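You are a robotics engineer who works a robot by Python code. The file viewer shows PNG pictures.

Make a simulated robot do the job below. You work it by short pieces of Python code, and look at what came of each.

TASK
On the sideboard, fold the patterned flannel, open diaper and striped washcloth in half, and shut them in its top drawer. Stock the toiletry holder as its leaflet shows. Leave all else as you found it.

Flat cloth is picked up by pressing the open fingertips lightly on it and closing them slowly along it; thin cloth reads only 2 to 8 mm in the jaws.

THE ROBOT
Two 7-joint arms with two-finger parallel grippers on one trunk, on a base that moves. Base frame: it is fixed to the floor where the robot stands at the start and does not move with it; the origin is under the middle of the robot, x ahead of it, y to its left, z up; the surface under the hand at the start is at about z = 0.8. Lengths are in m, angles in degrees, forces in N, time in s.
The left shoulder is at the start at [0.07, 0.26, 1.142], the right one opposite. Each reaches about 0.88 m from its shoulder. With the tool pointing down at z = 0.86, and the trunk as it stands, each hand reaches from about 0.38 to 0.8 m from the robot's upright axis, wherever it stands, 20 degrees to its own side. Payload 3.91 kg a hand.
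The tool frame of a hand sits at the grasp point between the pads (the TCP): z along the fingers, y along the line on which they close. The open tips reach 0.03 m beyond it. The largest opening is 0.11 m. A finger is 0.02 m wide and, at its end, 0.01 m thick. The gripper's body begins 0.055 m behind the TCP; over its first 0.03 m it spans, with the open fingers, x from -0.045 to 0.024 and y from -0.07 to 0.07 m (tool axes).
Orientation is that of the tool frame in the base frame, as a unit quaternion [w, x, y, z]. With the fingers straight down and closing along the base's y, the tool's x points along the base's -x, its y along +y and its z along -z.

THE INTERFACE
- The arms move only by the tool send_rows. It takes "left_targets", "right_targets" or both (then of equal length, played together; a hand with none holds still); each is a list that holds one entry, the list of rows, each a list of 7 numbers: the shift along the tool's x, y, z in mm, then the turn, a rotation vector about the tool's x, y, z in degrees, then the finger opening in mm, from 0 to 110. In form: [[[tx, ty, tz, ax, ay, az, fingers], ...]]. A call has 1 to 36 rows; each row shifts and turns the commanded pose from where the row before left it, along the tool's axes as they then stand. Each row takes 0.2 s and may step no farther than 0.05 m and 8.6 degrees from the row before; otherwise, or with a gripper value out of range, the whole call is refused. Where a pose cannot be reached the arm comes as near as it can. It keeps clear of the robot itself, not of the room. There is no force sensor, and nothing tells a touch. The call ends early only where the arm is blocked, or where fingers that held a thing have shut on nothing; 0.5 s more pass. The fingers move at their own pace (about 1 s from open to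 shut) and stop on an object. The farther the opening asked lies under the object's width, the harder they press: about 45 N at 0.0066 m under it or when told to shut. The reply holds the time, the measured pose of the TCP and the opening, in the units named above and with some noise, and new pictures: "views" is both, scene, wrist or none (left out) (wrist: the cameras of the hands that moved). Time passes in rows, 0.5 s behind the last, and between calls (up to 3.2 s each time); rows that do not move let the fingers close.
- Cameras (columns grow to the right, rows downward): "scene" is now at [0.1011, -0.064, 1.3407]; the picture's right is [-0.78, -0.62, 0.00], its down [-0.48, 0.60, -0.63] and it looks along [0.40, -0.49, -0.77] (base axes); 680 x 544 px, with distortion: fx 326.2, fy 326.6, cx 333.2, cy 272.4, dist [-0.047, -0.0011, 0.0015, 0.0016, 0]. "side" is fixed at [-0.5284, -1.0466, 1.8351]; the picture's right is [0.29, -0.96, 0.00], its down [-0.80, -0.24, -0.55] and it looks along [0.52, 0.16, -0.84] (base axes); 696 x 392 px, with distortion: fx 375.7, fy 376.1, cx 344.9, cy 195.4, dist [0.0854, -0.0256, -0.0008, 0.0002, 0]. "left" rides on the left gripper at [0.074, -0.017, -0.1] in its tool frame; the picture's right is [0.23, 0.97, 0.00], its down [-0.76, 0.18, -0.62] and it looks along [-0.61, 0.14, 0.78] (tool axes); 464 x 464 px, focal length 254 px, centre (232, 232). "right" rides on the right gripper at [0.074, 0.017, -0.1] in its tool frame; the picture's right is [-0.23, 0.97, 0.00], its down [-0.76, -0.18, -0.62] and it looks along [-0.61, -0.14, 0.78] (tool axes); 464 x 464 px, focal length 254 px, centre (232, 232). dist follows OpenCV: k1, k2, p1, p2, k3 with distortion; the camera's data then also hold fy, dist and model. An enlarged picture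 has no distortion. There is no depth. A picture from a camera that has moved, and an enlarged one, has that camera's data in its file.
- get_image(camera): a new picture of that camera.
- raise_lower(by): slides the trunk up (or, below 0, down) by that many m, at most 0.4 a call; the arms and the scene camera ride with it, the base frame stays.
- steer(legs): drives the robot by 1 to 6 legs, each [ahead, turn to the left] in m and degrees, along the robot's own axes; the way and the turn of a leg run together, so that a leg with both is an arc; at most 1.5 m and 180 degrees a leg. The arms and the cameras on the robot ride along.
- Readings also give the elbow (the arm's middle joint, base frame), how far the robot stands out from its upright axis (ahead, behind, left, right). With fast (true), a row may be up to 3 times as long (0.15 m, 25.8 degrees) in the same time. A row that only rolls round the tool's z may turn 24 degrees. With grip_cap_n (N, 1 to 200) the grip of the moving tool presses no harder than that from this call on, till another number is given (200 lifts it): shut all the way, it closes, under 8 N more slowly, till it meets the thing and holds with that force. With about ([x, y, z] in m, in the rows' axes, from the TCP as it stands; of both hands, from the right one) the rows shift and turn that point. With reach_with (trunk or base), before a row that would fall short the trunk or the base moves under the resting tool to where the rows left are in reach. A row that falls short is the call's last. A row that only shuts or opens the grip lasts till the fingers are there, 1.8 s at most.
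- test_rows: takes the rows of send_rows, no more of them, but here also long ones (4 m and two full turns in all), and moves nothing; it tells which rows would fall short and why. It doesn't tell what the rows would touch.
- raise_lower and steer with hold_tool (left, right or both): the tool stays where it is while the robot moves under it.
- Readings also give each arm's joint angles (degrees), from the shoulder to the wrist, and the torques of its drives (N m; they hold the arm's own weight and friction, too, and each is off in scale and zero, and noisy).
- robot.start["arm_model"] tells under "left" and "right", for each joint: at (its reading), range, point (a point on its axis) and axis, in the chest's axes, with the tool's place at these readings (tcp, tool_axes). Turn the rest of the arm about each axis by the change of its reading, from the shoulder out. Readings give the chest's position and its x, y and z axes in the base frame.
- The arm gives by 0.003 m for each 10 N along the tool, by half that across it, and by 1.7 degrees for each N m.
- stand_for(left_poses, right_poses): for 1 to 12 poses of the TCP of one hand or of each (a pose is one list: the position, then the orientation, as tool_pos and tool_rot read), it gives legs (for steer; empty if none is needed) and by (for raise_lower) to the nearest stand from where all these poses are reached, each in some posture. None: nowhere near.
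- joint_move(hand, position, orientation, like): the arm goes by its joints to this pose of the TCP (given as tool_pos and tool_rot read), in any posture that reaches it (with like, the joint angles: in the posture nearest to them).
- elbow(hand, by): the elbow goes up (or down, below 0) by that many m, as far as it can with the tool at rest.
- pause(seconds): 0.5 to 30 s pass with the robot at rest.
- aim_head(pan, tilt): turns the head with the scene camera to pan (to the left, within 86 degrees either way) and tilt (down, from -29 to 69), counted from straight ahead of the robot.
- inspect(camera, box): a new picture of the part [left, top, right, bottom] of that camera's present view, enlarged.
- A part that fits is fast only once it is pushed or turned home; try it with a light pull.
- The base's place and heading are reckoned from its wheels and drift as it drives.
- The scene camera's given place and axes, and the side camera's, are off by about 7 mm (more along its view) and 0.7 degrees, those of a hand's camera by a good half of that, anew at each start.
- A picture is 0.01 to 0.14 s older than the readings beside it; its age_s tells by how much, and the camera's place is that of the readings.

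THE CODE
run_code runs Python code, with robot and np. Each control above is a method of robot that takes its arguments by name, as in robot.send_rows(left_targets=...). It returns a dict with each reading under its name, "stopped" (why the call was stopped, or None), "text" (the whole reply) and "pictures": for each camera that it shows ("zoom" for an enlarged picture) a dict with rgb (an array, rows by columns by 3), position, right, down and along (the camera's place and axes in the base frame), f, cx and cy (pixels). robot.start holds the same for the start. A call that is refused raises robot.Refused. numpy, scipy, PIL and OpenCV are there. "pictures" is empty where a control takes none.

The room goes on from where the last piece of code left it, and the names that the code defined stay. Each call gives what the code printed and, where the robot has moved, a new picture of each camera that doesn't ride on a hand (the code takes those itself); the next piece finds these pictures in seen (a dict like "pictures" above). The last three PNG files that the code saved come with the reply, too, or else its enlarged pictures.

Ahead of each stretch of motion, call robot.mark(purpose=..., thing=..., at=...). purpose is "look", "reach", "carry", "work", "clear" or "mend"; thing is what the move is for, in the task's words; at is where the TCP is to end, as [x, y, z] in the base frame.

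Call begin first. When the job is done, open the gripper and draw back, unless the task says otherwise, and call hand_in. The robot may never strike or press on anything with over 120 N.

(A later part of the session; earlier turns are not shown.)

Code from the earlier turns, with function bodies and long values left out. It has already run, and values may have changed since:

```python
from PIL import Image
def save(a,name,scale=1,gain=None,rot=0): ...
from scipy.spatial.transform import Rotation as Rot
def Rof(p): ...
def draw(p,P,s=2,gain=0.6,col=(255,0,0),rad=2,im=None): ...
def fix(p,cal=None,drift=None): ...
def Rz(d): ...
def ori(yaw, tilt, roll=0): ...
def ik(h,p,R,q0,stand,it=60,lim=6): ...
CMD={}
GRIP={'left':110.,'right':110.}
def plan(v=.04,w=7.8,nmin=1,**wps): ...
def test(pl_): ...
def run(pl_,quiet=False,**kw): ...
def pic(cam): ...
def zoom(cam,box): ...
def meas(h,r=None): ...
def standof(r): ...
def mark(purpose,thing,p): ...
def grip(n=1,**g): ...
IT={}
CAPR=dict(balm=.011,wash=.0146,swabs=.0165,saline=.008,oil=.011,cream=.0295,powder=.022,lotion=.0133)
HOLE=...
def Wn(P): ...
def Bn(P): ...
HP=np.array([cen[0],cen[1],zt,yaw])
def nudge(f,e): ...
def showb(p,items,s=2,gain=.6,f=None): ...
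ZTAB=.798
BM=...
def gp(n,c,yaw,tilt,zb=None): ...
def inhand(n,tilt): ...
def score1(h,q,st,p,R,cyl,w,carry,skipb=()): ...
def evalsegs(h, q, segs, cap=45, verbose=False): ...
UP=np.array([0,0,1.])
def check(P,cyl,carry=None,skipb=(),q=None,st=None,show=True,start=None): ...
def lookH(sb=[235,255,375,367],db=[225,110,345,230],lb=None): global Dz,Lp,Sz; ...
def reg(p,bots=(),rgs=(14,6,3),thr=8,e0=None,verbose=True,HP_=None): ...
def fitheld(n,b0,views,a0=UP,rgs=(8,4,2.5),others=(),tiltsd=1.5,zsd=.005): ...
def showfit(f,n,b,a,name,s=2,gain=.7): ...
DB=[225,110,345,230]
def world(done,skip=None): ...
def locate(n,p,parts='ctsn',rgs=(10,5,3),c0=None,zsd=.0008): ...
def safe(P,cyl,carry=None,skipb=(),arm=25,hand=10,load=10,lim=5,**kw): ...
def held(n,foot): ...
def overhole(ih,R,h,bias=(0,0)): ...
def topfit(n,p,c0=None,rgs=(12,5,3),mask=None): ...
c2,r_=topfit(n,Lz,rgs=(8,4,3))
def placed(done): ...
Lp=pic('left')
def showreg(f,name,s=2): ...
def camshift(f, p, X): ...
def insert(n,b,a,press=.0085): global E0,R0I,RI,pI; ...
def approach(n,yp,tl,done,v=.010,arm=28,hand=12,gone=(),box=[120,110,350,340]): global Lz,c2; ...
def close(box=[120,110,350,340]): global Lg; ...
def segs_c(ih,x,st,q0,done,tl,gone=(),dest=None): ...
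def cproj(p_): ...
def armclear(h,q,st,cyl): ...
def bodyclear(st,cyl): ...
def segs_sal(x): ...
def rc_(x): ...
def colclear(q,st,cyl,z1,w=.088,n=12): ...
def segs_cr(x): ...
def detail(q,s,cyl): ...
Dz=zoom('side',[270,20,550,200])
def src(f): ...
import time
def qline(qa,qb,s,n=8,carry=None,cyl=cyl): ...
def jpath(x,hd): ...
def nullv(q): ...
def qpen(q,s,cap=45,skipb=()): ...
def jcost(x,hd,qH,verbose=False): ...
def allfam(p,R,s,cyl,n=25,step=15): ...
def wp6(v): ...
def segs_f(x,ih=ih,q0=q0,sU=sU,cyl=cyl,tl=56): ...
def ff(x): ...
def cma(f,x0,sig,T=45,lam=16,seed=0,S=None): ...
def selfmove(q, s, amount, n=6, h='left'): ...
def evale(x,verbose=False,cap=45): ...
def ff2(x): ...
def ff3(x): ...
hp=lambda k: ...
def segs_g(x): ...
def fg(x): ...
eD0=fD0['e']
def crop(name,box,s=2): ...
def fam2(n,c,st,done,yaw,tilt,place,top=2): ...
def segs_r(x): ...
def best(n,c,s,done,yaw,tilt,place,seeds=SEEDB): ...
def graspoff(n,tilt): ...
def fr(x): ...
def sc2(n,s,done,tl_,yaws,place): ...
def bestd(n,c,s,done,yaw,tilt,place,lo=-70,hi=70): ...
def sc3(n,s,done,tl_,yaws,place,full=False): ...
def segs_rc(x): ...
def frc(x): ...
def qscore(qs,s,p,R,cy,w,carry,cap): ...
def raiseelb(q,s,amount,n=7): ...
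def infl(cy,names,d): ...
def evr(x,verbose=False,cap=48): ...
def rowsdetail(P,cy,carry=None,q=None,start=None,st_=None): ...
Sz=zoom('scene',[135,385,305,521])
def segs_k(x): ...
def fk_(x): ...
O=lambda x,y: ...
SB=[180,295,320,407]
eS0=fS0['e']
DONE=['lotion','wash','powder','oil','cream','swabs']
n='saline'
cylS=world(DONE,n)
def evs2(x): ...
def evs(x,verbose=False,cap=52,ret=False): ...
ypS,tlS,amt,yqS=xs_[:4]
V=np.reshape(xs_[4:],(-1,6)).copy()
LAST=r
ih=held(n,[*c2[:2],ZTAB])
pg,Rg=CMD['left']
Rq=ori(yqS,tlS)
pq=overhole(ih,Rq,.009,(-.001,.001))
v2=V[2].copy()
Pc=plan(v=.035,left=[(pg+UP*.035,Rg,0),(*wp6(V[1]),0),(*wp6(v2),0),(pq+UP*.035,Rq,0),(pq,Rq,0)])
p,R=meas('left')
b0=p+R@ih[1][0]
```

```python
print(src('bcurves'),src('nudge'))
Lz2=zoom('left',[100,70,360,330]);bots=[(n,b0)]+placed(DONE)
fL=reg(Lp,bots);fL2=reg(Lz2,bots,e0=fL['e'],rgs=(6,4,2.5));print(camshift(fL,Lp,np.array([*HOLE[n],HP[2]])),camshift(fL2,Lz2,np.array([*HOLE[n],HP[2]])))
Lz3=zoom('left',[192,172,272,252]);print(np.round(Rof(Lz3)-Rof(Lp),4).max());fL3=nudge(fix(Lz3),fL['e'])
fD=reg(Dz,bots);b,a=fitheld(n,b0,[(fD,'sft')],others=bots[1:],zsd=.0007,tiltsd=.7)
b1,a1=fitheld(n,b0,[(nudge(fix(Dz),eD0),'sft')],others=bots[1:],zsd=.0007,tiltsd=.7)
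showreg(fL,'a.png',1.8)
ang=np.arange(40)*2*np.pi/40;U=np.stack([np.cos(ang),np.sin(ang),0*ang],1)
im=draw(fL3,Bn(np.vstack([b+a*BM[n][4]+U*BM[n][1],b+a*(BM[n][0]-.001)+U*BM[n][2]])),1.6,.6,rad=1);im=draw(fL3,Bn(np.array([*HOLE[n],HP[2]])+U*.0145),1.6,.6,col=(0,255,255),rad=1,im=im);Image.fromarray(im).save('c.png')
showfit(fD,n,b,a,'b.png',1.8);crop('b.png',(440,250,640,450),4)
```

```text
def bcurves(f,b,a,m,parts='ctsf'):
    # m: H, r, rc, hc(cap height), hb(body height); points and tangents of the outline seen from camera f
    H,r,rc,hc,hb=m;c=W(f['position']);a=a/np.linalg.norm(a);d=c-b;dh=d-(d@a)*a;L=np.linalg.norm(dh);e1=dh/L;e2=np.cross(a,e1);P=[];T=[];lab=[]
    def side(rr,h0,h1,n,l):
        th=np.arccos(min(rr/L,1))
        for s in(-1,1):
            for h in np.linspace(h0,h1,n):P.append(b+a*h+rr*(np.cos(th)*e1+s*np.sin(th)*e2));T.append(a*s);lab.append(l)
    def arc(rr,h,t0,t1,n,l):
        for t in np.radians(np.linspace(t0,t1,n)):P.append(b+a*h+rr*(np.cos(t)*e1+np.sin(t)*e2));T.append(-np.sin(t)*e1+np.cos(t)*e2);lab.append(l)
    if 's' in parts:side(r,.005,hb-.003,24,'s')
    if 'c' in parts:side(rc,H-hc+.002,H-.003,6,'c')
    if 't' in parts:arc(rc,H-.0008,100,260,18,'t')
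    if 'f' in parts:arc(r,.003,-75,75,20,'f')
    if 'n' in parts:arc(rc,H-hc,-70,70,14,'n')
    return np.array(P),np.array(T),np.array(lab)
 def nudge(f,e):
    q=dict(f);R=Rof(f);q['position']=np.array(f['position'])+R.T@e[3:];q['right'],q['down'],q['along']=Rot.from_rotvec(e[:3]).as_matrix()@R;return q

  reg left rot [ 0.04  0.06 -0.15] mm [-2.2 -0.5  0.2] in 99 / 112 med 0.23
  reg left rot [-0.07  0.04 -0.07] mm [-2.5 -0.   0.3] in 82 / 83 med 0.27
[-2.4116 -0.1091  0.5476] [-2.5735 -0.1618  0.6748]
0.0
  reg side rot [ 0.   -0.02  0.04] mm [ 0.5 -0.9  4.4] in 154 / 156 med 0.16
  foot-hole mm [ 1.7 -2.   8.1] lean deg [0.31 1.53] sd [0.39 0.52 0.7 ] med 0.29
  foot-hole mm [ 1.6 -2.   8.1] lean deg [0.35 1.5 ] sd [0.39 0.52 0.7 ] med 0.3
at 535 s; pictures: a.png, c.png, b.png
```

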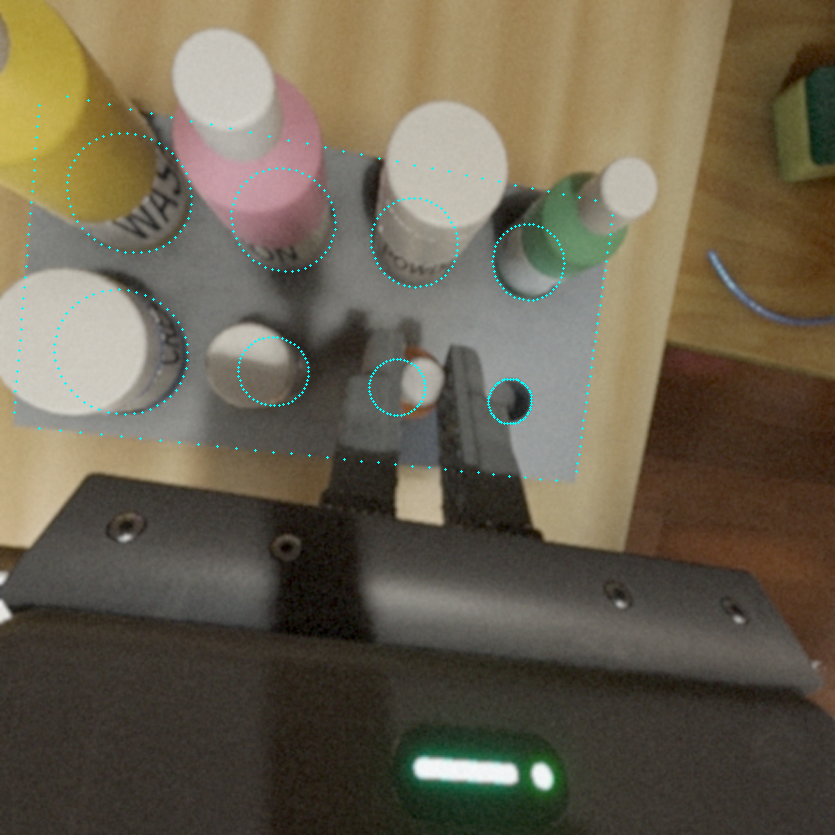

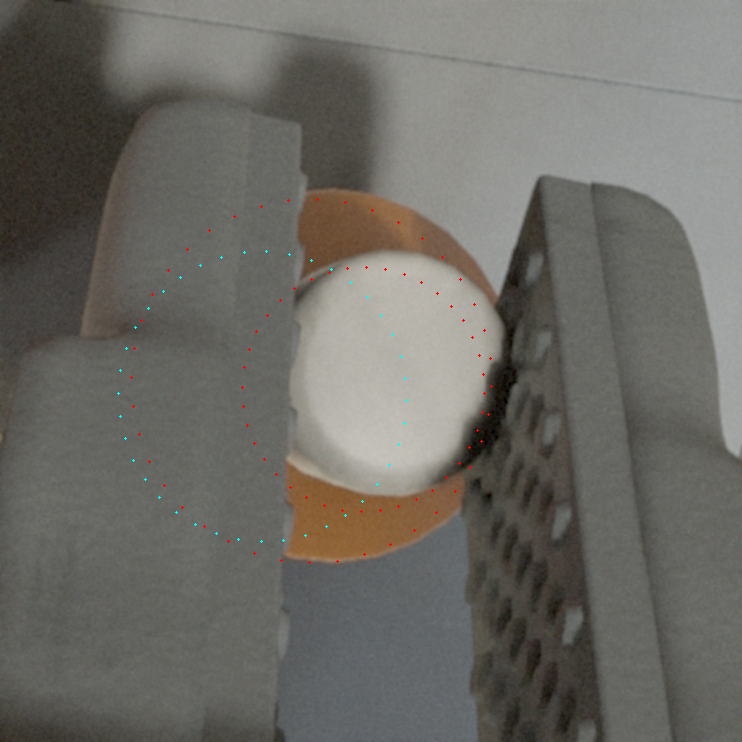

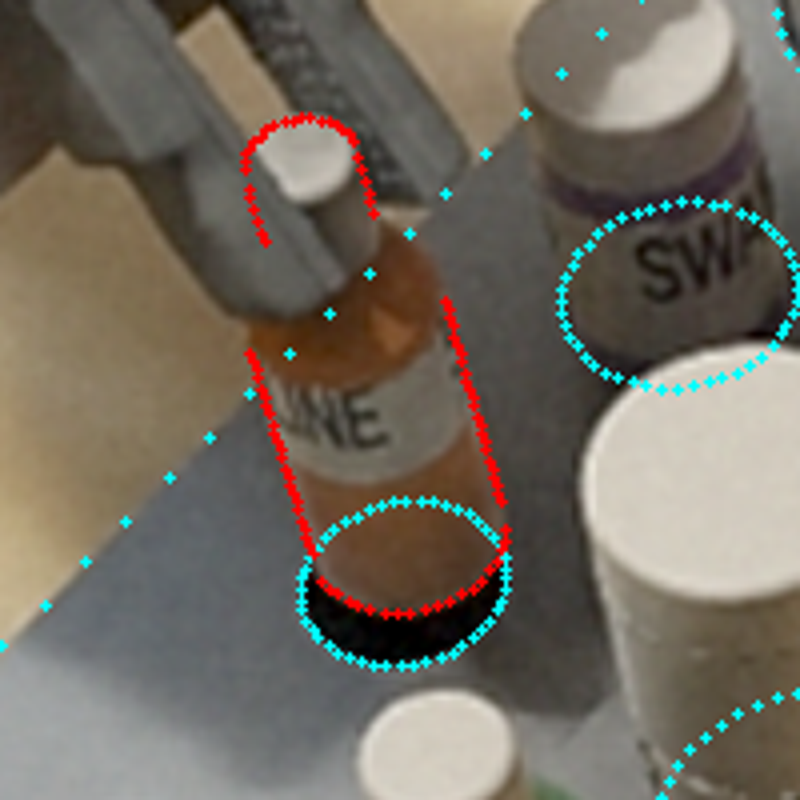

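```python
b=np.array([*HOLE[n],HP[2]])+np.array([1.7,-1.7,8.2])/1000;a=np.array([np.radians(-.2),np.radians(.8),1]);a/=np.linalg.norm(a)
fS=reg(Sz,bots,e0=eS0,rgs=(5,3,2.5));Sz2=zoom('scene',[240,345,290,385]);showfit(nudge(fix(Sz2),fS['e']),n,b,a,'a.png',1.6)
Dz2=zoom('side',[250,152,290,188]);showfit(nudge(fix(Dz2),fD['e']),n,b,a,'b.png',1.6)
```

```text
reg scene rot [ 0.06 -0.05 -0.19] mm [-1.2 -0.4 -0.4] in 118 / 128 med 0.15
at 535 s; pictures: a.png, b.png
```

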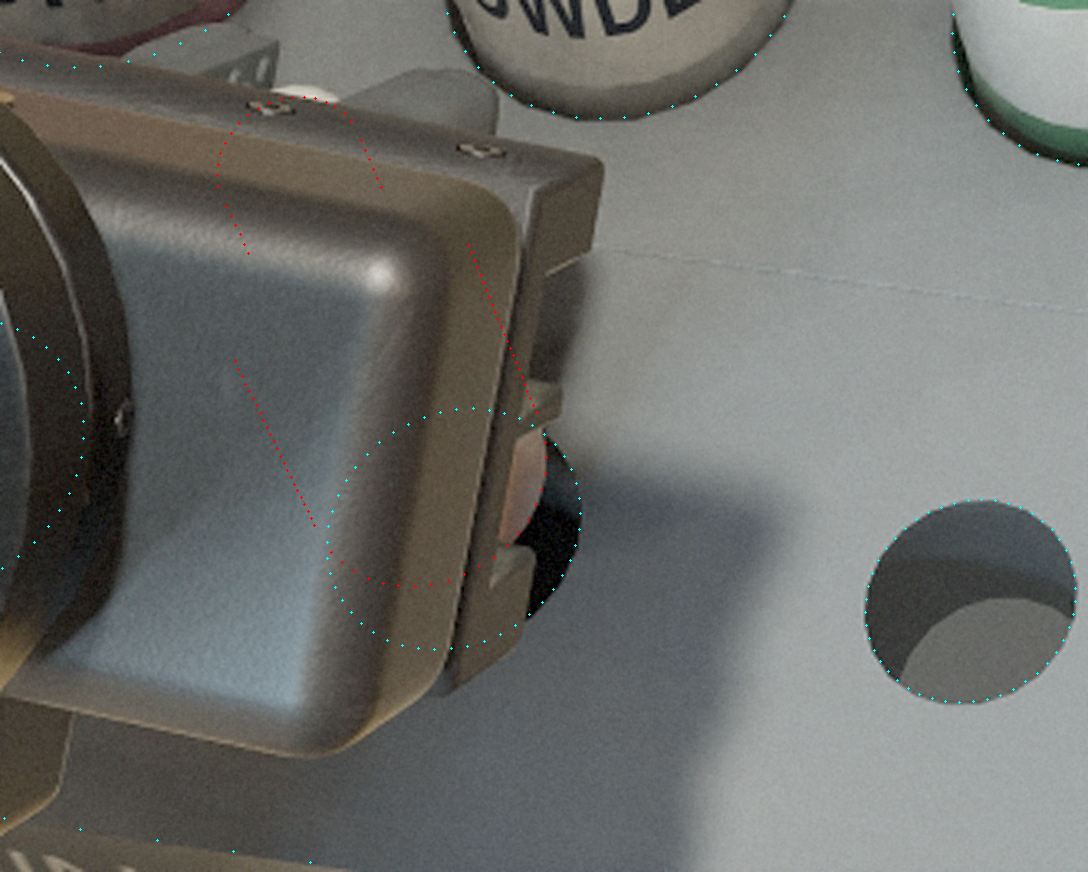

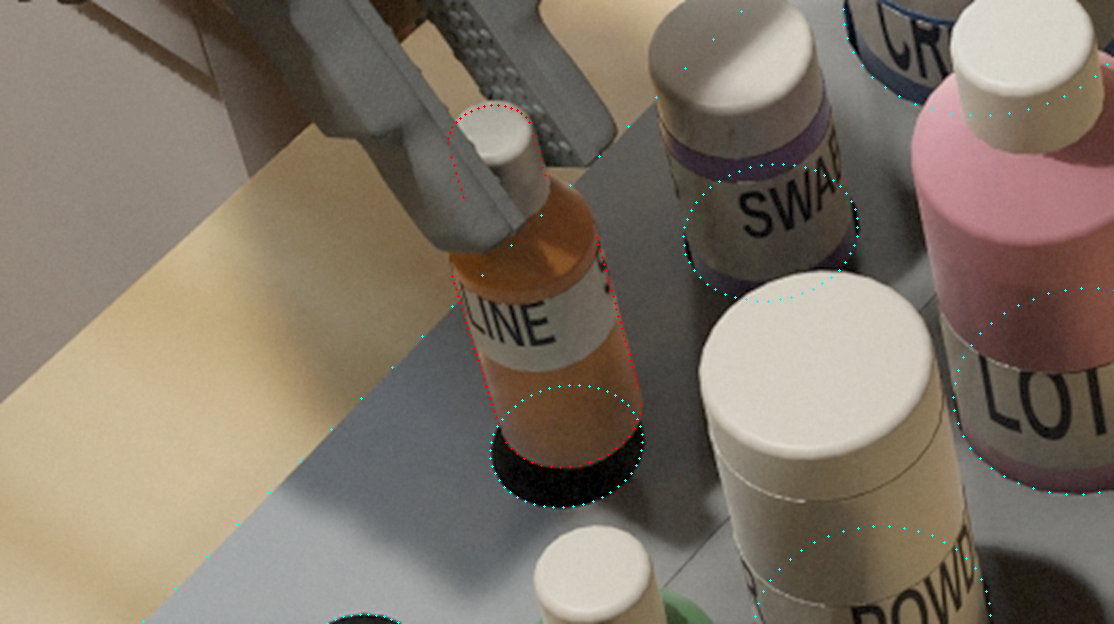

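```python
ft=insert(n,b,a,press=.0075);print(LAST['left_joint angles'],LAST['left_grip_width'])
lookH(sb=SB,db=DB)
```

```text
entered err [-0.4  0.5 -0.4] dF [ 0.1 -1.5 -1.7]
pressed foot [ -0.8   0.5 -27.4] dF [ 1.1  4.6 22. ]
eased [ -0.7  -0.2 -27.2] [0.6 0.4 4.7]
[-9.2, 23.2, -25.6, 115.8, 2.9, -65.9, -151.4] 0.0139
at 539 s; pictures: scene, side, a.png, b.png, c.png
```

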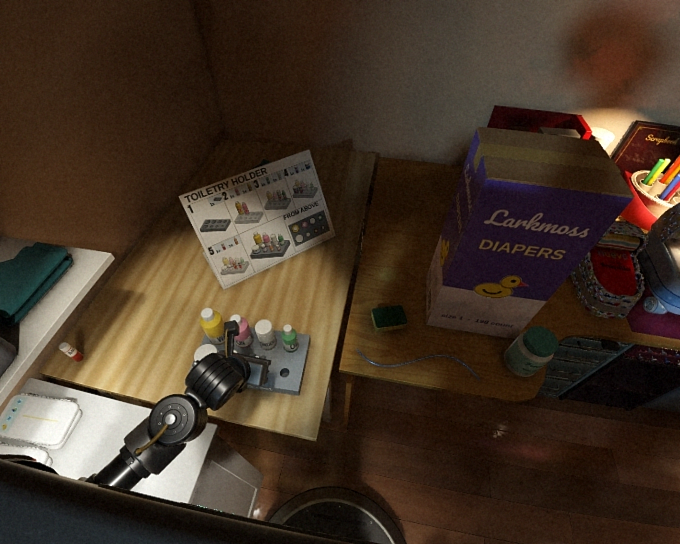

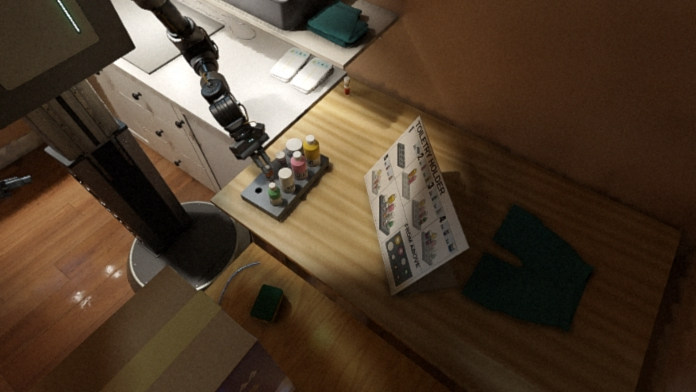

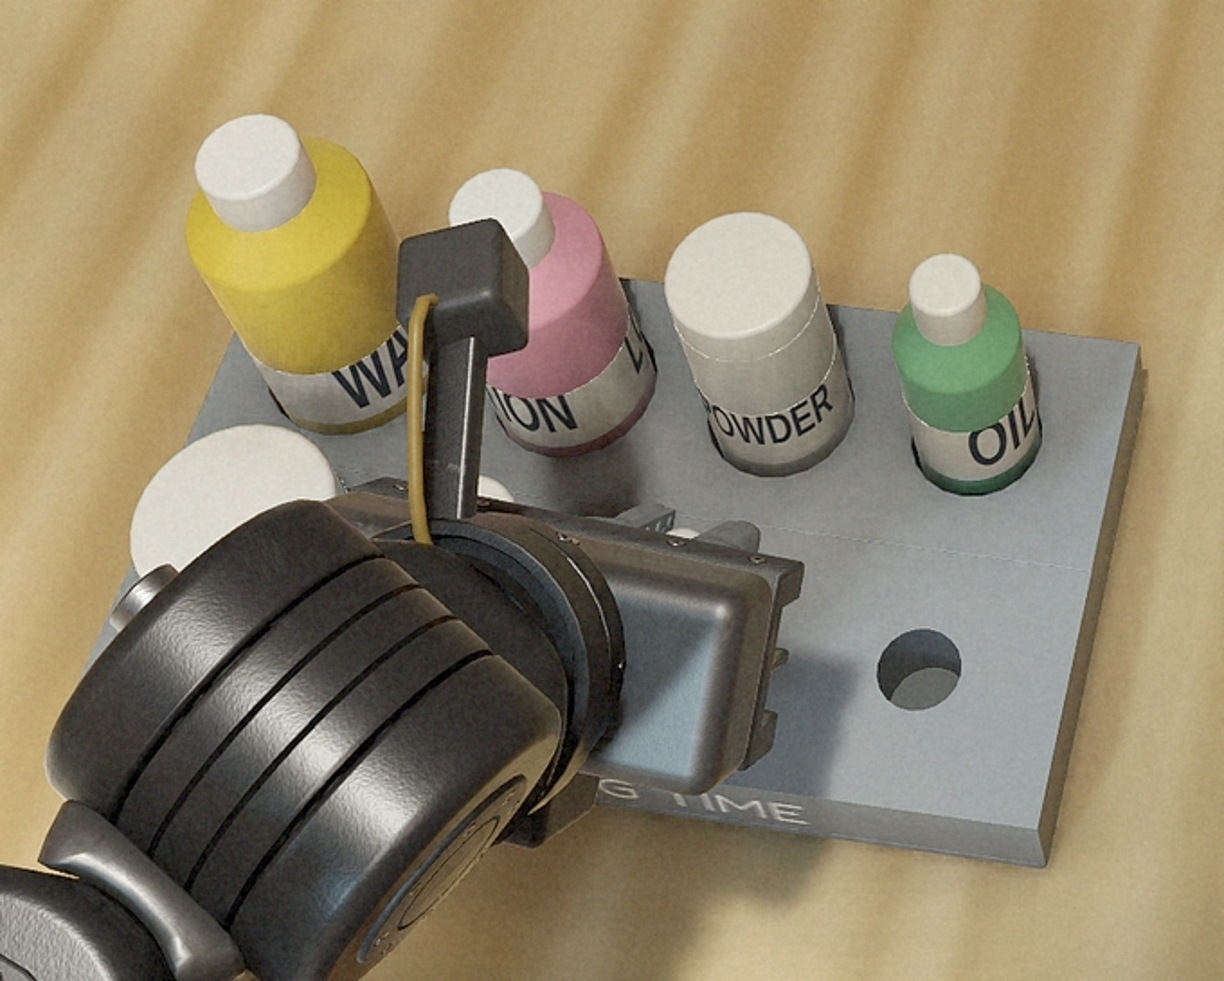

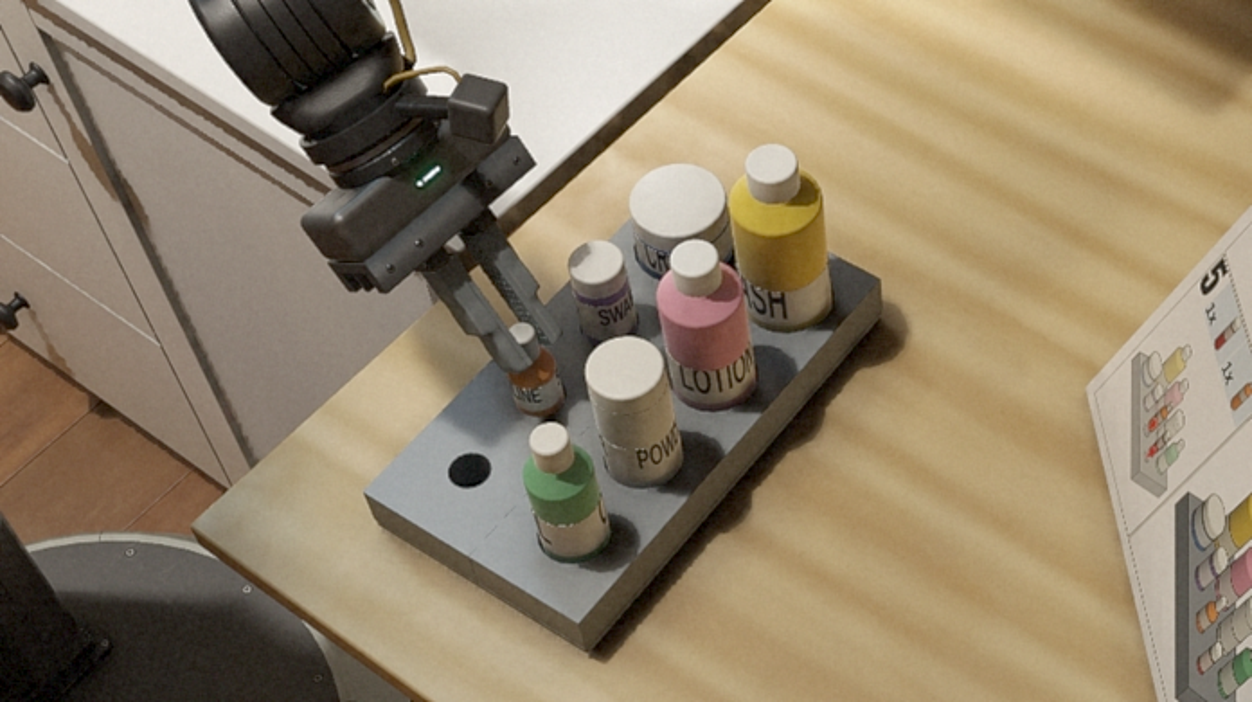

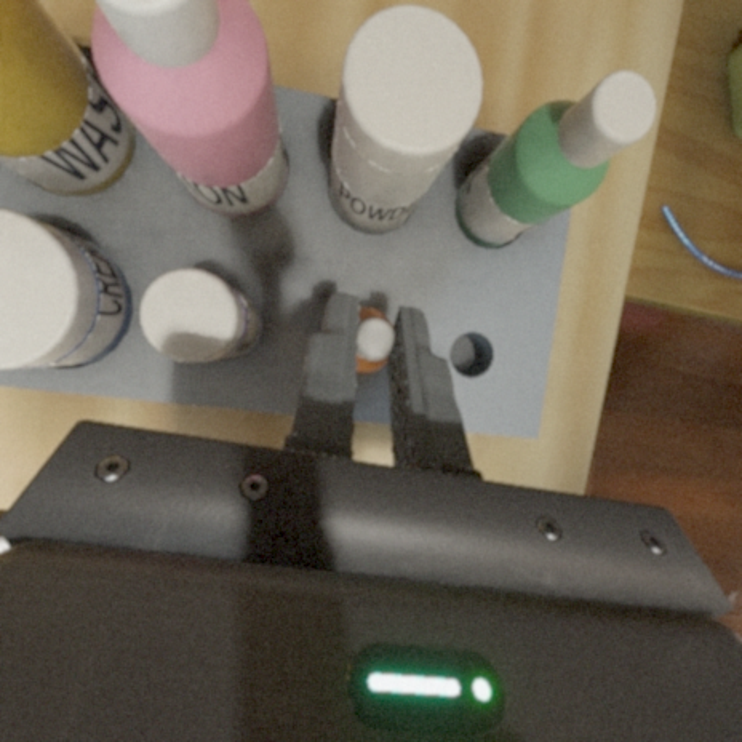

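```python
DONE=['lotion','wash','powder','oil','cream','swabs','saline'];n='balm';st=standof(LAST);qA=np.array(LAST['left_joint angles']);pA,RA=CMD['left'];cylA=world(DONE);cylS=world(DONE,n)
def preof(pg,yaw):return pg-Rz(yaw)@[.055,0,0]+UP*.012
def segs_b(x):
    yp_,tl_,yq_=x[:3];V=np.reshape(x[3:],(-1,6));pg,Rg=gp(n,IT[n][:2],yp_,tl_);ih_=(n,inhand(n,tl_));Rq=ori(yq_,tl_);pq=overhole(ih_,Rq,.009);cI=infl(cylS,DONE,.006)
    return [dict(name='up',st=st,cyl=world(DONE,'saline'),w=.028,n=1,wps=[(pA+UP*.04,RA)]),dict(name='reach',st=st,cyl=cI+[k for k in cylA if k[0]==n],w=.052,n=14,wps=[wp6(V[0]),(preof(pg,yp_),Rg)]),dict(name='down',st=st,cyl=cylS,w=.052,n=2,wps=[(pg,Rg)]),
      dict(name='lift',st=st,cyl=cylS,w=.022,n=1,wps=[(pg+UP*.022-Rz(yp_)@[.012,0,0],Rg)],carry=ih_,skipb=('tab',)),
      dict(name='carry',st=st,cyl=cI,w=.022,n=18,wps=[wp6(v) for v in V[1:]]+[(pq+UP*.015,Rq)],carry=ih_),dict(name='insert',st=st,cyl=cylS,w=.034,n=2,wps=[(pq-UP*.036,Rq)])]
def fb(x):
    V=np.reshape(x[3:],(-1,6));return evalsegs('left',qA,segs_b(x),cap=52)[0]+(np.clip(abs(V[1:,4]-x[1])-12,0,None)**2).sum()*.1+(np.clip(abs(V[1:,5])-12,0,None)**2).sum()*.1
x0=np.r_[-8,58,-108,[.5,-.46,.94,-50,50,-8],[.6,-.45,.92,-35,58,-10],[.36,-.45,.94,-80,55,-10]]
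evalsegs('left',qA,segs_b(x0),verbose=True)
S10=cma(fb,x0,np.r_[6,2,5,[.025,.015,.012,8,4,4]*3],T=220);xb=S10['bx'].copy();print(S10['k'],S10['bf'],xb.round(3).tolist());r_=evalsegs('left',qA,segs_b(xb),verbose=True);print(r_[2])
```

```text
up [-87.16   1.41] [ -10.   21.  -19.  123.   -7.  -73. -148.] worst 64 lim4 elb [ 0.43 -0.13  1.05]
    reach [-87.16   1.41] [  -3.   34.  -14.   74.   54.  -57. -132.] worst 0 lim7 elb [ 0.52 -0.17  1.09]
    down [-87.16   1.41] [   1.   34.   -7.   63.   39.  -50. -124.] worst 9 arm-shelf elb [ 0.52 -0.19  1.09]
    lift [-87.16   1.41] [  -2.   36.   -8.   71.   43.  -55. -128.] worst 3 arm-shelf elb [ 0.53 -0.18  1.1 ]
    carry [-87.16   1.41] [  -3.   37.  -54.  115.   25.  -35. -156.] worst 4 arm-shelf elb [ 0.52 -0.16  1.09]
    insert [-87.16   1.41] [  -3.   34.  -55.  105.   24.  -27. -154.] worst 19 arm-shelf elb [ 0.51 -0.16  1.08]
182 36.98853986475737 [-16.743, 61.469, -117.874, 0.504, -0.502, 0.925, -73.098, 58.406, -14.137, 0.678, -0.413, 0.896, -40.663, 73.527, -7.13, 0.328, -0.449, 0.932, -98.028, 49.17, -13.085]
    up [-87.16   1.41] [ -10.   21.  -19.  123.   -7.  -73. -148.] worst 64 lim4 elb [ 0.43 -0.13  1.05]
    reach [-87.16   1.41] [  -8.   22.    7.   78.   44.  -38. -148.] worst 50 arm-shelf elb [ 0.46 -0.15  1.06]
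    down [-87.16   1.41] [  -2.   26.   10.   66.   35.  -33. -141.] worst 51 arm-shelf elb [ 0.48 -0.18  1.07]
    lift [-87.16   1.41] [  -5.   26.   10.   73.   38.  -38. -144.] worst 42 arm-shelf elb [ 0.48 -0.16  1.07]
    carry [-87.16   1.41] [ -13.   31.  -29.  113.   -4.  -24. -158.] worst 41 arm-shelf elb [ 0.49 -0.11  1.08]
    insert [-87.16   1.41] [ -12.   28.  -30.  103.   -3.  -16. -161.] worst 32 lim7 elb [ 0.48 -0.11  1.07]
32.50860955846572
at 539 s; pictures: none, as the robot has not moved
```

```python
ypS,tlS,yqS=xb[:3];V=np.reshape(xb[3:],(-1,6)).copy();pg,Rg=gp(n,IT[n][:2],ypS,tlS)
g0=GRIP['left'];GRIP['left']=28
Pa=plan(v=.035,left=[(pA+UP*.045,RA,28),(*wp6(V[0]),44),(preof(pg,ypS),Rg,52)]);qq=rowsdetail(Pa,cylA)
GRIP['left']=g0
Z1=zoom('scene',[0,240,180,420]);save(Z1['rgb'],'a.png',1.4,.55);Z2=zoom('side',[260,0,420,130]);save(Z2['rgb'],'b.png',1.6,.55)
```

```text
0 [ 0.306 -0.519  0.924] [  -9.   23.  -24.  119.    0.  -69. -150.] {'hand-saline': 14}
1 [ 0.306 -0.519  0.952] [  -9.   23.  -23.  124.    1.  -73. -150.] {'hand-saline': 20}
2 [ 0.328 -0.518  0.949] [ -11.   26.  -29.  123.   22.  -65. -159.] {'lim7': 13, 'hand-swabs': 30}
3 [ 0.362 -0.515  0.945] [ -14.   29.  -26.  122.   22.  -58. -153.] {'arm-shelf': 54, 'hand-swabs': 26, 'lim7': 15}
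4 [ 0.397 -0.513  0.94 ] [ -17.   32.  -23.  120.   21.  -52. -147.] {'arm-shelf': 35, 'hand-swabs': 26}
5 [ 0.431 -0.51   0.936] [ -20.   34.  -20.  117.   21.  -46. -141.] {'arm-shelf': 21, 'hand-swabs': 26}
6 [ 0.465 -0.507  0.931] [ -22.   36.  -18.  114.   21.  -40. -136.] {'arm-shelf': 11, 'hand-wash': 26}
7 [ 0.499 -0.503  0.926] [ -23.   36.  -15.  111.   22.  -34. -132.] {'arm-shelf': 7, 'hand-wash': 27}
8 [ 0.533 -0.498  0.921] [ -23.   35.  -13.  108.   26.  -35. -132.] {'arm-shelf': 8}
9 [ 0.567 -0.493  0.916] [ -23.   34.  -11.  106.   29.  -37. -133.] {'arm-shelf': 13}
10 [ 0.6   -0.486  0.911] [ -21.   33.  -10.  102.   33.  -39. -134.] {'arm-shelf': 19}
11 [ 0.634 -0.478  0.905] [ -20.   32.   -8.   98.   36.  -41. -135.] {'arm-shelf': 24}
12 [ 0.667 -0.47   0.899] [ -17.   31.   -7.   94.   40.  -42. -137.] {'arm-shelf': 29}
13 [ 0.7   -0.46   0.894] [ -14.   30.   -6.   88.   43.  -43. -137.] {'arm-shelf': 32}
14 [ 0.732 -0.45   0.887] [ -11.   30.   -5.   82.   46.  -44. -138.] {'arm-shelf': 35}
15 [ 0.748 -0.445  0.884] [  -9.   30.   -4.   78.   48.  -44. -137.] {'arm-shelf': 36}
at 539 s; pictures: a.png, b.png
```

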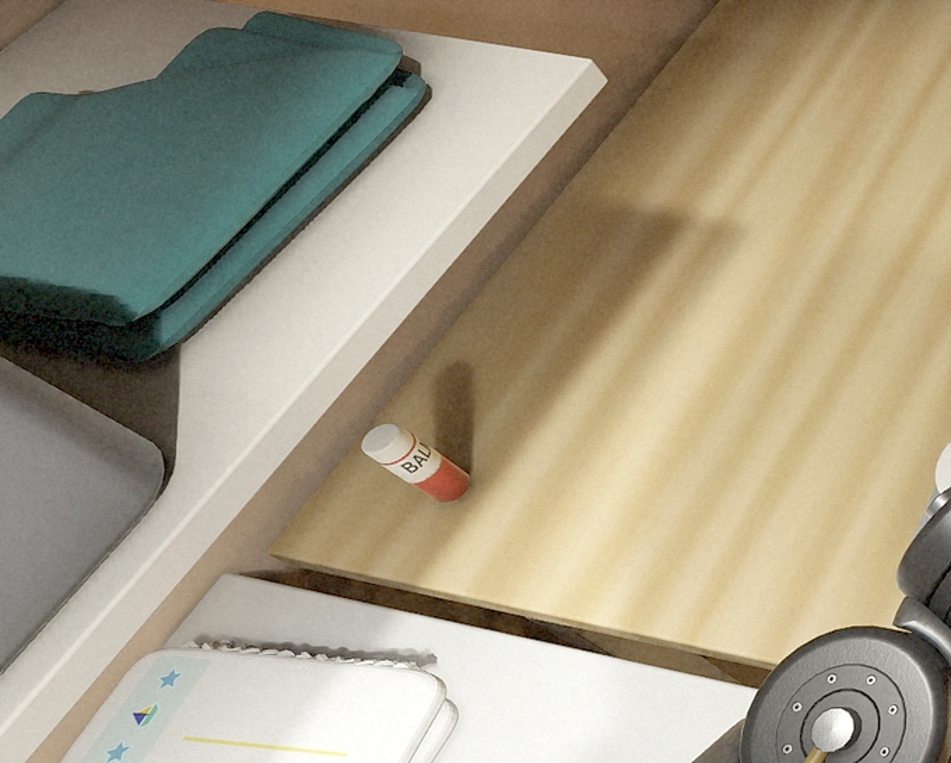

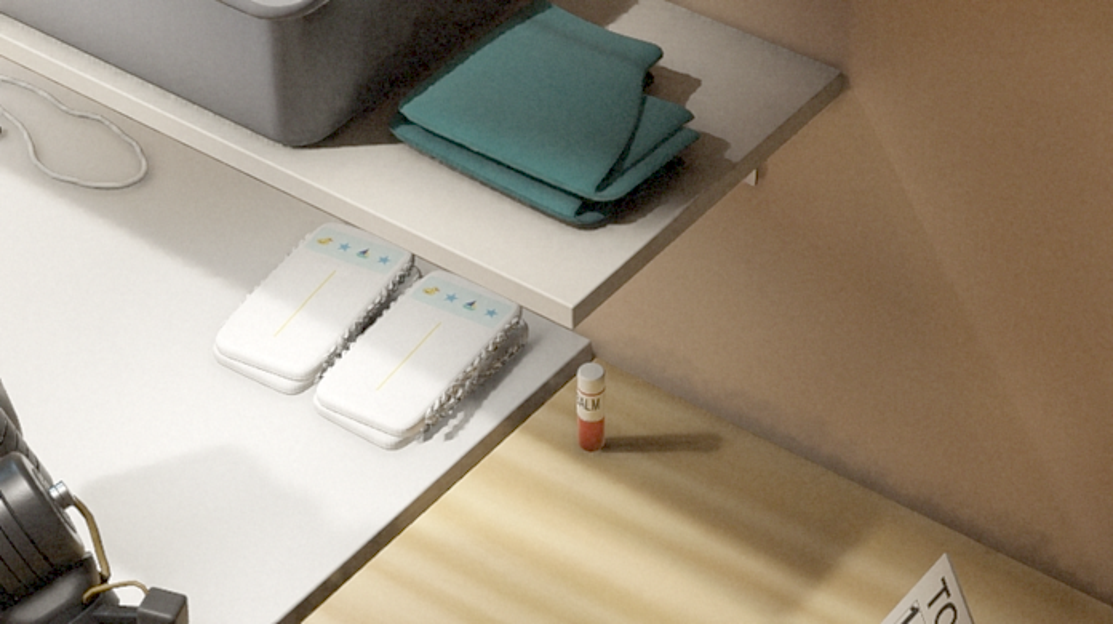

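```python
def planfrom(start,g,wps,v=.035):
    c0,g0=CMD['left'],GRIP['left'];CMD['left']=start;GRIP['left']=g
    try:return plan(v=v,left=wps)
    finally:CMD['left']=c0;GRIP['left']=g0
def finerows(P,q,start,cy,carry=None,cap=55,skip0=0,s=None,skipb=()):
    s=s or st;p0,R0=start;sc=[];pen=0
    for i,(p,R,g) in enumerate(P['left']):
        rv=Rot.from_matrix(R0.T@R).as_rotvec()
        for t in(.34,.67,1):
            q2,e=ik('left',p0+(p-p0)*t,R0@Rot.from_rotvec(rv*t).as_matrix(),q,s,25,lim=0);pen+=max(0,abs(q2-q).max()-4)**2*.3;q=q2
            if e>1.5e-3:pen+=300
        if i>=skip0:sc+=score1('left',q,s,p,R,cy,2*CAPR[carry[0]] if carry else g/1000,carry,skipb)
        p0,R0=p,R
    v=np.array([a*(1.25 if l[:3]=='lim' else 1) for a,l in sc]);return pen+(np.clip(cap-v,0,None)**2).sum()/60+len(P['left'])*.6,min(sc),q
cI=infl(cylS,DONE,.004);cIA=cI+[k for k in cylA if k[0]==n]
def reachb(x,verbose=False):
    yp_,tl_=x[:2];V=np.reshape(x[2:],(-1,6));pg,Rg=gp(n,IT[n][:2],yp_,tl_)
    P=planfrom((pA,RA),28,[(pA+UP*.04,RA,28),(*wp6(V[0]),36),(*wp6(V[1]),48),(preof(pg,yp_),Rg,52)]);c,m,q=finerows(P,qA,(pA,RA),cIA,skip0=1,cap=60)
    P2=planfrom(P['left'][-1][:2],52,[(pg,Rg,52)],.03);c2_,m2,q2=finerows(P2,q,P['left'][-1][:2],cylS,cap=60)
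    if verbose:print(len(P['left']),m,q.round(),m2,q2.round());return P,q2
    return c+c2_+max(0,tl_-60)**2*2
x0=np.r_[-15,60,[.38,-.51,.95,-85,48,-12],[.55,-.48,.92,-55,60,-14]]
t=time.time();print(reachb(x0),time.time()-t);reachb(x0,True)
S11=cma(reachb,x0,np.r_[6,1.5,[.025,.015,.01,8,5,6]*2],T=240);xb=S11['bx'].copy();print(S11['k'],S11['bf'],xb.round(3).tolist());Pa,qG=reachb(xb,True);rowsdetail(Pa,cylA)
```

```text
22.272879685579042 0.05878448486328125
16 (48.0, 'arm-shelf') [  -7.   24.    4.   78.   46.  -42. -145.] (43.0, 'arm-shelf') [  -2.   27.    7.   66.   36.  -37. -139.]
299 12.89982795284025 [-5.553, 60.418, 0.355, -0.516, 0.961, -87.703, 44.045, -6.741, 0.495, -0.452, 0.913, -65.632, 65.113, -14.734]
16 (np.float64(47.99318038327962), 'lim7') [   2.   18.    9.   71.   56.  -39. -156.] (55.0, 'arm-shelf') [   6.   22.   13.   59.   45.  -35. -148.]
0 [ 0.306 -0.519  0.924] [  -9.   23.  -24.  119.    0.  -69. -150.] {'hand-saline': 14}
1 [ 0.31  -0.519  0.952] [ -10.   24.  -23.  124.    1.  -71. -149.] {'hand-saline': 21}
2 [ 0.342 -0.517  0.96 ] [ -14.   26.  -19.  125.    3.  -65. -147.] {}
3 [ 0.374 -0.511  0.959] [ -18.   26.  -16.  124.   12.  -57. -151.] {}
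4 [ 0.403 -0.496  0.949] [ -23.   24.  -14.  122.   19.  -47. -153.] {}
5 [ 0.43  -0.478  0.937] [ -28.   23.  -12.  119.   23.  -38. -152.] {}
6 [ 0.458 -0.462  0.925] [ -30.   22.  -10.  115.   26.  -29. -149.] {}
7 [ 0.489 -0.452  0.914] [ -31.   21.   -7.  111.   28.  -21. -145.] {'hand-cream': 31}
8 [ 0.523 -0.452  0.908] [ -29.   19.   -5.  108.   32.  -24. -145.] {}
9 [ 0.556 -0.452  0.902] [ -26.   17.   -2.  105.   35.  -27. -147.] {}
10 [ 0.591 -0.452  0.897] [ -22.   16.    0.  102.   39.  -31. -149.] {}
11 [ 0.625 -0.453  0.892] [ -18.   16.    2.   97.   43.  -34. -151.] {}
12 [ 0.659 -0.454  0.889] [ -13.   16.    5.   91.   47.  -36. -153.] {}
13 [ 0.694 -0.455  0.886] [  -7.   16.    7.   85.   51.  -38. -155.] {'lim7': 17}
14 [ 0.729 -0.457  0.885] [  -1.   17.    8.   76.   54.  -39. -156.] {'arm-shelf': 56, 'lim7': 16}
15 [ 0.746 -0.458  0.885] [   2.   18.    9.   71.   56.  -39. -156.] {'arm-shelf': 52, 'lim7': 16}
at 539 s; pictures: none, as the robot has not moved
```

```python
ypS,tlS=xb[:2];pg,Rg=gp(n,IT[n][:2],ypS,tlS);ihB=(n,inhand(n,tlS))
def carryb(x,verbose=False,ih_=None,q_=None,start=None):
    ih_=ih_ or ihB;q_=qG if q_ is None else q_;start=start or (pg,Rg);V=np.reshape(x[1:],(-1,6));Rq=ori(x[0],tlS);pq=overhole(ih_,Rq,.009,(-.001,.001))
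    P=planfrom(start,0,[(start[0]+UP*.024-Rz(ypS)@[.016,0,0],start[1],0)]+[(*wp6(v),0) for v in V]+[(pq+UP*.02,Rq,0)]);c,m,q=finerows(P,q_,start,cI,ih_,skip0=2,cap=56)
    P2={'left':[(pq,Rq,23),(pq-UP*.018,Rq,23),(pq-UP*.036,Rq,34)]};c2_,m2,q2=finerows(P2,q,P['left'][-1][:2],cylS,cap=56)
    if verbose:print(len(P['left']),m,q.round(),m2,q2.round());return {'left':P['left']+[(pq,Rq,0)]},q2
    return c+c2_+(np.clip(abs(V[:,4]-tlS)-12,0,None)**2).sum()*.1+(np.clip(abs(V[:,5])-14,0,None)**2).sum()*.1
x0=np.r_[-112,[.55,-.44,.91,-55,65,-13],[.33,-.45,.935,-98,52,-13]];carryb(x0,True)
S12=cma(carryb,x0,np.r_[5,[.03,.012,.01,8,4,4]*2],T=200);xc=S12['bx'].copy();print(S12['k'],S12['bf'],xc.round(3).tolist());Pc,q2=carryb(xc,True);rowsdetail(Pc,cylS,ihB,q=qG,start=(pg,Rg))
```

```text
19 (np.float64(25.966086496751046), 'lim7') [ -16.   25.  -25.  115.   -1.  -30. -163.] (np.float64(18.887158443729334), 'lim7') [ -16.   23.  -26.  104.   -0.  -20. -166.]
220 30.75709108061107 [-118.106, 0.542, -0.411, 0.895, -58.876, 72.241, -11.768, 0.324, -0.464, 0.933, -95.651, 51.923, -13.948]
20 (np.float64(42.51055505633937), 'lim7') [ -13.   30.  -27.  114.   -7.  -26. -158.] (np.float64(30.937238888955363), 'lim7') [ -13.   27.  -28.  103.   -5.  -17. -162.]
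0 [ 0.793 -0.463  0.888] [   5.   22.   12.   65.   48.  -38. -151.] {'arm-shelf': 45, 'load-tab': -1}
1 [ 0.766 -0.459  0.897] [  -1.   20.   12.   75.   47.  -39. -152.] {'arm-shelf': 39, 'load-tab': 13}
2 [ 0.733 -0.451  0.896] [  -9.   19.   11.   83.   43.  -36. -150.] {'arm-shelf': 41, 'load-tab': 18}
3 [ 0.699 -0.442  0.896] [ -15.   18.   10.   90.   39.  -32. -147.] {'arm-shelf': 52, 'load-tab': 18}
4 [ 0.666 -0.432  0.896] [ -21.   17.    8.   94.   37.  -27. -145.] {'load-tab': 19}
5 [ 0.632 -0.424  0.895] [ -26.   17.    5.   97.   35.  -21. -144.] {'load-tab': 19}
6 [ 0.598 -0.417  0.895] [ -29.   17.    3.  100.   34.  -15. -143.] {'load-tab': 20}
7 [ 0.563 -0.412  0.895] [ -32.   17.    0.  101.   32.   -9. -143.] {'load-tab': 20}
8 [ 0.528 -0.412  0.895] [ -35.   17.   -3.  103.   31.   -7. -145.] {'load-tab': 21}
9 [ 0.493 -0.415  0.899] [ -36.   18.   -6.  107.   28.  -10. -147.] {'load-tab': 22}
10 [ 0.459 -0.421  0.905] [ -36.   19.   -8.  111.   26.  -14. -150.] {'load-holder': 23}
11 [ 0.426 -0.429  0.912] [ -36.   19.  -11.  115.   24.  -19. -153.] {'load-holder': 20}
12 [ 0.393 -0.438  0.919] [ -34.   20.  -13.  118.   22.  -25. -155.] {'lim7': 17, 'load-holder': 19}
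13 [ 0.36  -0.449  0.926] [ -32.   21.  -15.  121.   18.  -31. -156.] {'lim7': 16, 'load-holder': 18}
14 [ 0.329 -0.461  0.932] [ -28.   23.  -18.  123.   12.  -38. -153.] {'lim7': 17, 'load-holder': 19}
15 [ 0.306 -0.473  0.934] [ -26.   25.  -20.  122.    8.  -37. -154.] {'load-holder': 20}
16 [ 0.286 -0.485  0.936] [ -23.   26.  -23.  120.    5.  -35. -156.] {'hand-saline': 25, 'lim7': 16, 'load-holder': 20}
17 [ 0.269 -0.498  0.937] [ -19.   27.  -24.  118.    1.  -32. -157.] {'hand-saline': 25, 'lim7': 15, 'load-holder': 22}
18 [ 0.257 -0.512  0.937] [ -15.   29.  -26.  116.   -4.  -28. -158.] {'arm-shelf': 51, 'lim7': 14, 'load-holder': 23}
19 [ 0.253 -0.52   0.937] [ -13.   30.  -27.  114.   -7.  -26. -158.] {'arm-shelf': 44, 'lim7': 14, 'load-holder': 23}
20 [ 0.253 -0.52   0.917] [ -13.   29.  -27.  110.   -6.  -23. -159.] {'arm-shelf': 46, 'hand-saline': 29, 'lim7': 13, 'load-holder': 4}
at 539 s; pictures: none, as the robot has not moved
```

```python
mark('clear','saline',pA+UP*.04)
run(grip(left=28),quiet=True);test(Pa);RA_=Pa['left']
run({'left':RA_[:2]},quiet=True);print(LAST['left_joint angles'])
safe({'left':RA_[2:]},cylA,arm=38,hand=14)
mark('reach','balm',pg);run({'left':RA_[2:6]},quiet=True);print(LAST['left_joint angles'],standof(LAST))
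safe({'left':RA_[6:]},cylA,arm=35,hand=14)
run({'left':RA_[6:]},quiet=True);print(LAST['left_joint angles'],standof(LAST))
Lp=pic('left');save(Lp['rgb'],'b.png',1.6,.55)
Lz=zoom('left',[120,60,350,290]);c,r_=topfit(n,Lz,rgs=(14,6,3));x=locate(n,Lz)
save(showb(Lz,{n:x},s=1.4),'a.png')
```

```text
test: every row is in reach
[-9.9, 23.2, -21.1, 123.3, -3.3, -71.1, -146.4]
14 rows; q [   2.   18.    9.   71.   56.  -39. -156.] maxdq 15 {'lim7': 16, 'lim4': 19, 'hand-cream': 31, 'hand-swabs': 33, 'hand-balm': 43, 'arm-shelf': 52}
[-27.4, 23.1, -11.6, 119.1, 22.3, -37.9, -152.2] [0.049726957844803625, -0.1118792715984302, -87.16001086688445, 1.4083]
10 rows; q [   2.   18.    9.   71.   56.  -39. -156.] maxdq 9 {'lim7': 16, 'hand-cream': 31, 'hand-balm': 43, 'arm-shelf': 52}
[2.7, 17.8, 8.8, 70.3, 55.8, -38.9, -155.9] [0.05015737832275218, -0.11267597619372417, -87.16001086688445, 1.4082]
  circle [ 0.8158 -0.4659] z 0.871 dia 20.9 n 53 med 0.34
  located balm [ 0.8151 -0.4659  0.798 ] moved [-0.2 -0.8 -0. ] n 79 med 0.73
at 545 s; pictures: scene, side, b.png, a.png
```

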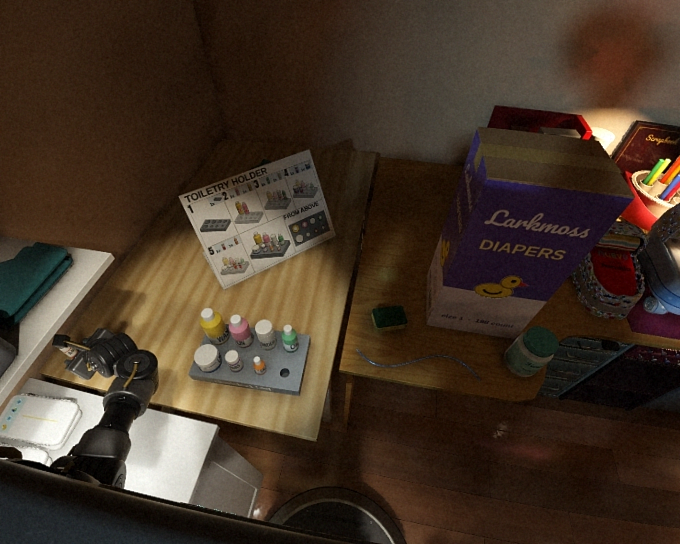

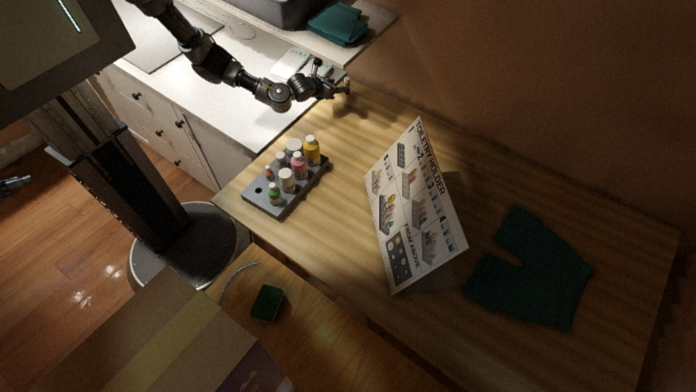

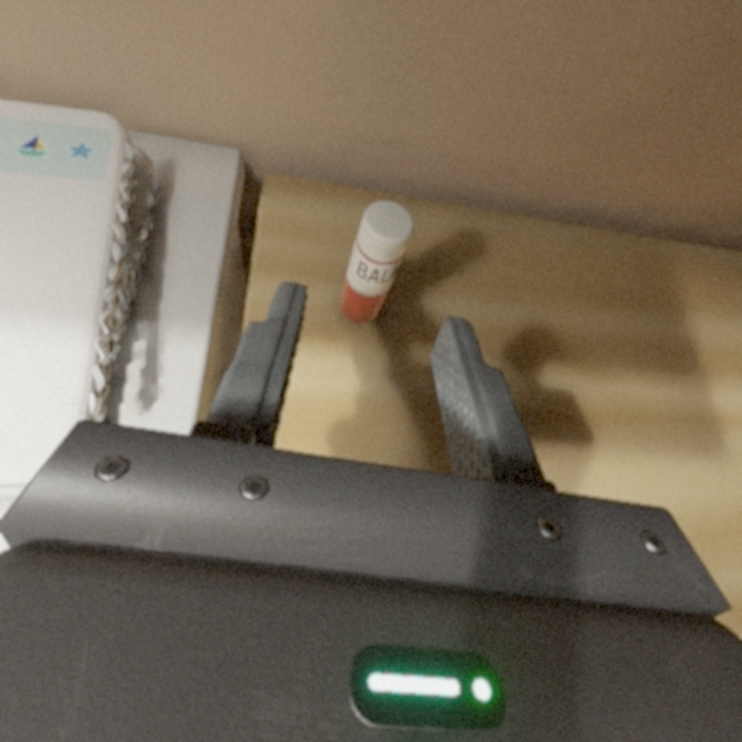

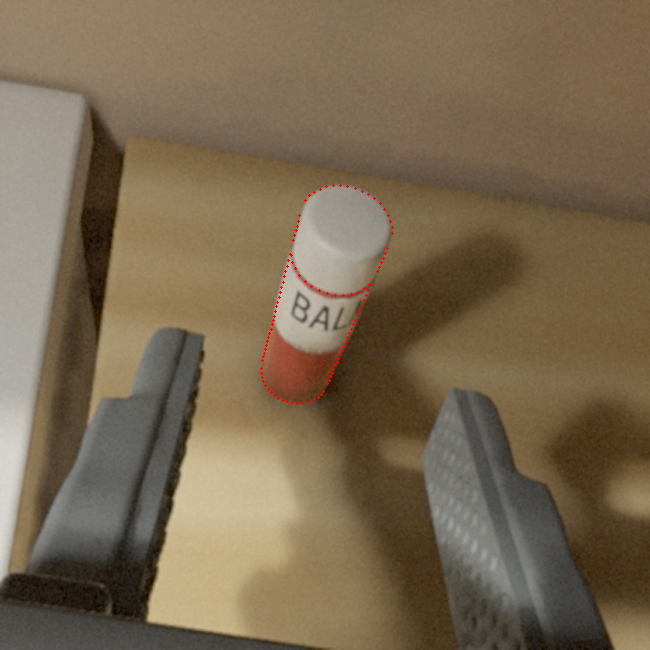

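```python
IT[n][:2]=[.8155,-.4659]
Sz0=zoom('scene',SB);fS0=reg(Sz0,placed(DONE));eS0=fS0['e'];Dz0=zoom('side',DB);fD0=reg(Dz0,placed(DONE));eD0=fD0['e']
off=approach(n,ypS,tlS,DONE,v=.016,arm=35,hand=10)
print(LAST['left_joint angles'])
```

```text
reg scene rot [-0.03 -0.03 -0.27] mm [ 0.1  1.1 -0.5] in 147 / 147 med 0.13
  reg side rot [-0.01 -0.03  0.02] mm [ 0.3 -0.5  3.8] in 137 / 137 med 0.12
5 rows; q [   7.   22.   13.   59.   45.  -35. -148.] maxdq 3 {'lim7': 16, 'hand-stacks': 38, 'arm-shelf': 52}
  left tip [ 0.8199 -0.4674  0.8485] err [-1.  -1.2 -2. ] dF [-2.2 -0.4  0.9] grip 0.0508
  circle [ 0.8154 -0.4664] z 0.871 dia 21.1 n 69 med 0.26
top in tool [ 7.9 -0.7 13.4] want [ 5.8  0.1 13.7]
[6.9, 22.0, 11.9, 58.0, 45.3, -34.9, -147.8]
at 546 s; pictures: scene, side, a.png
```

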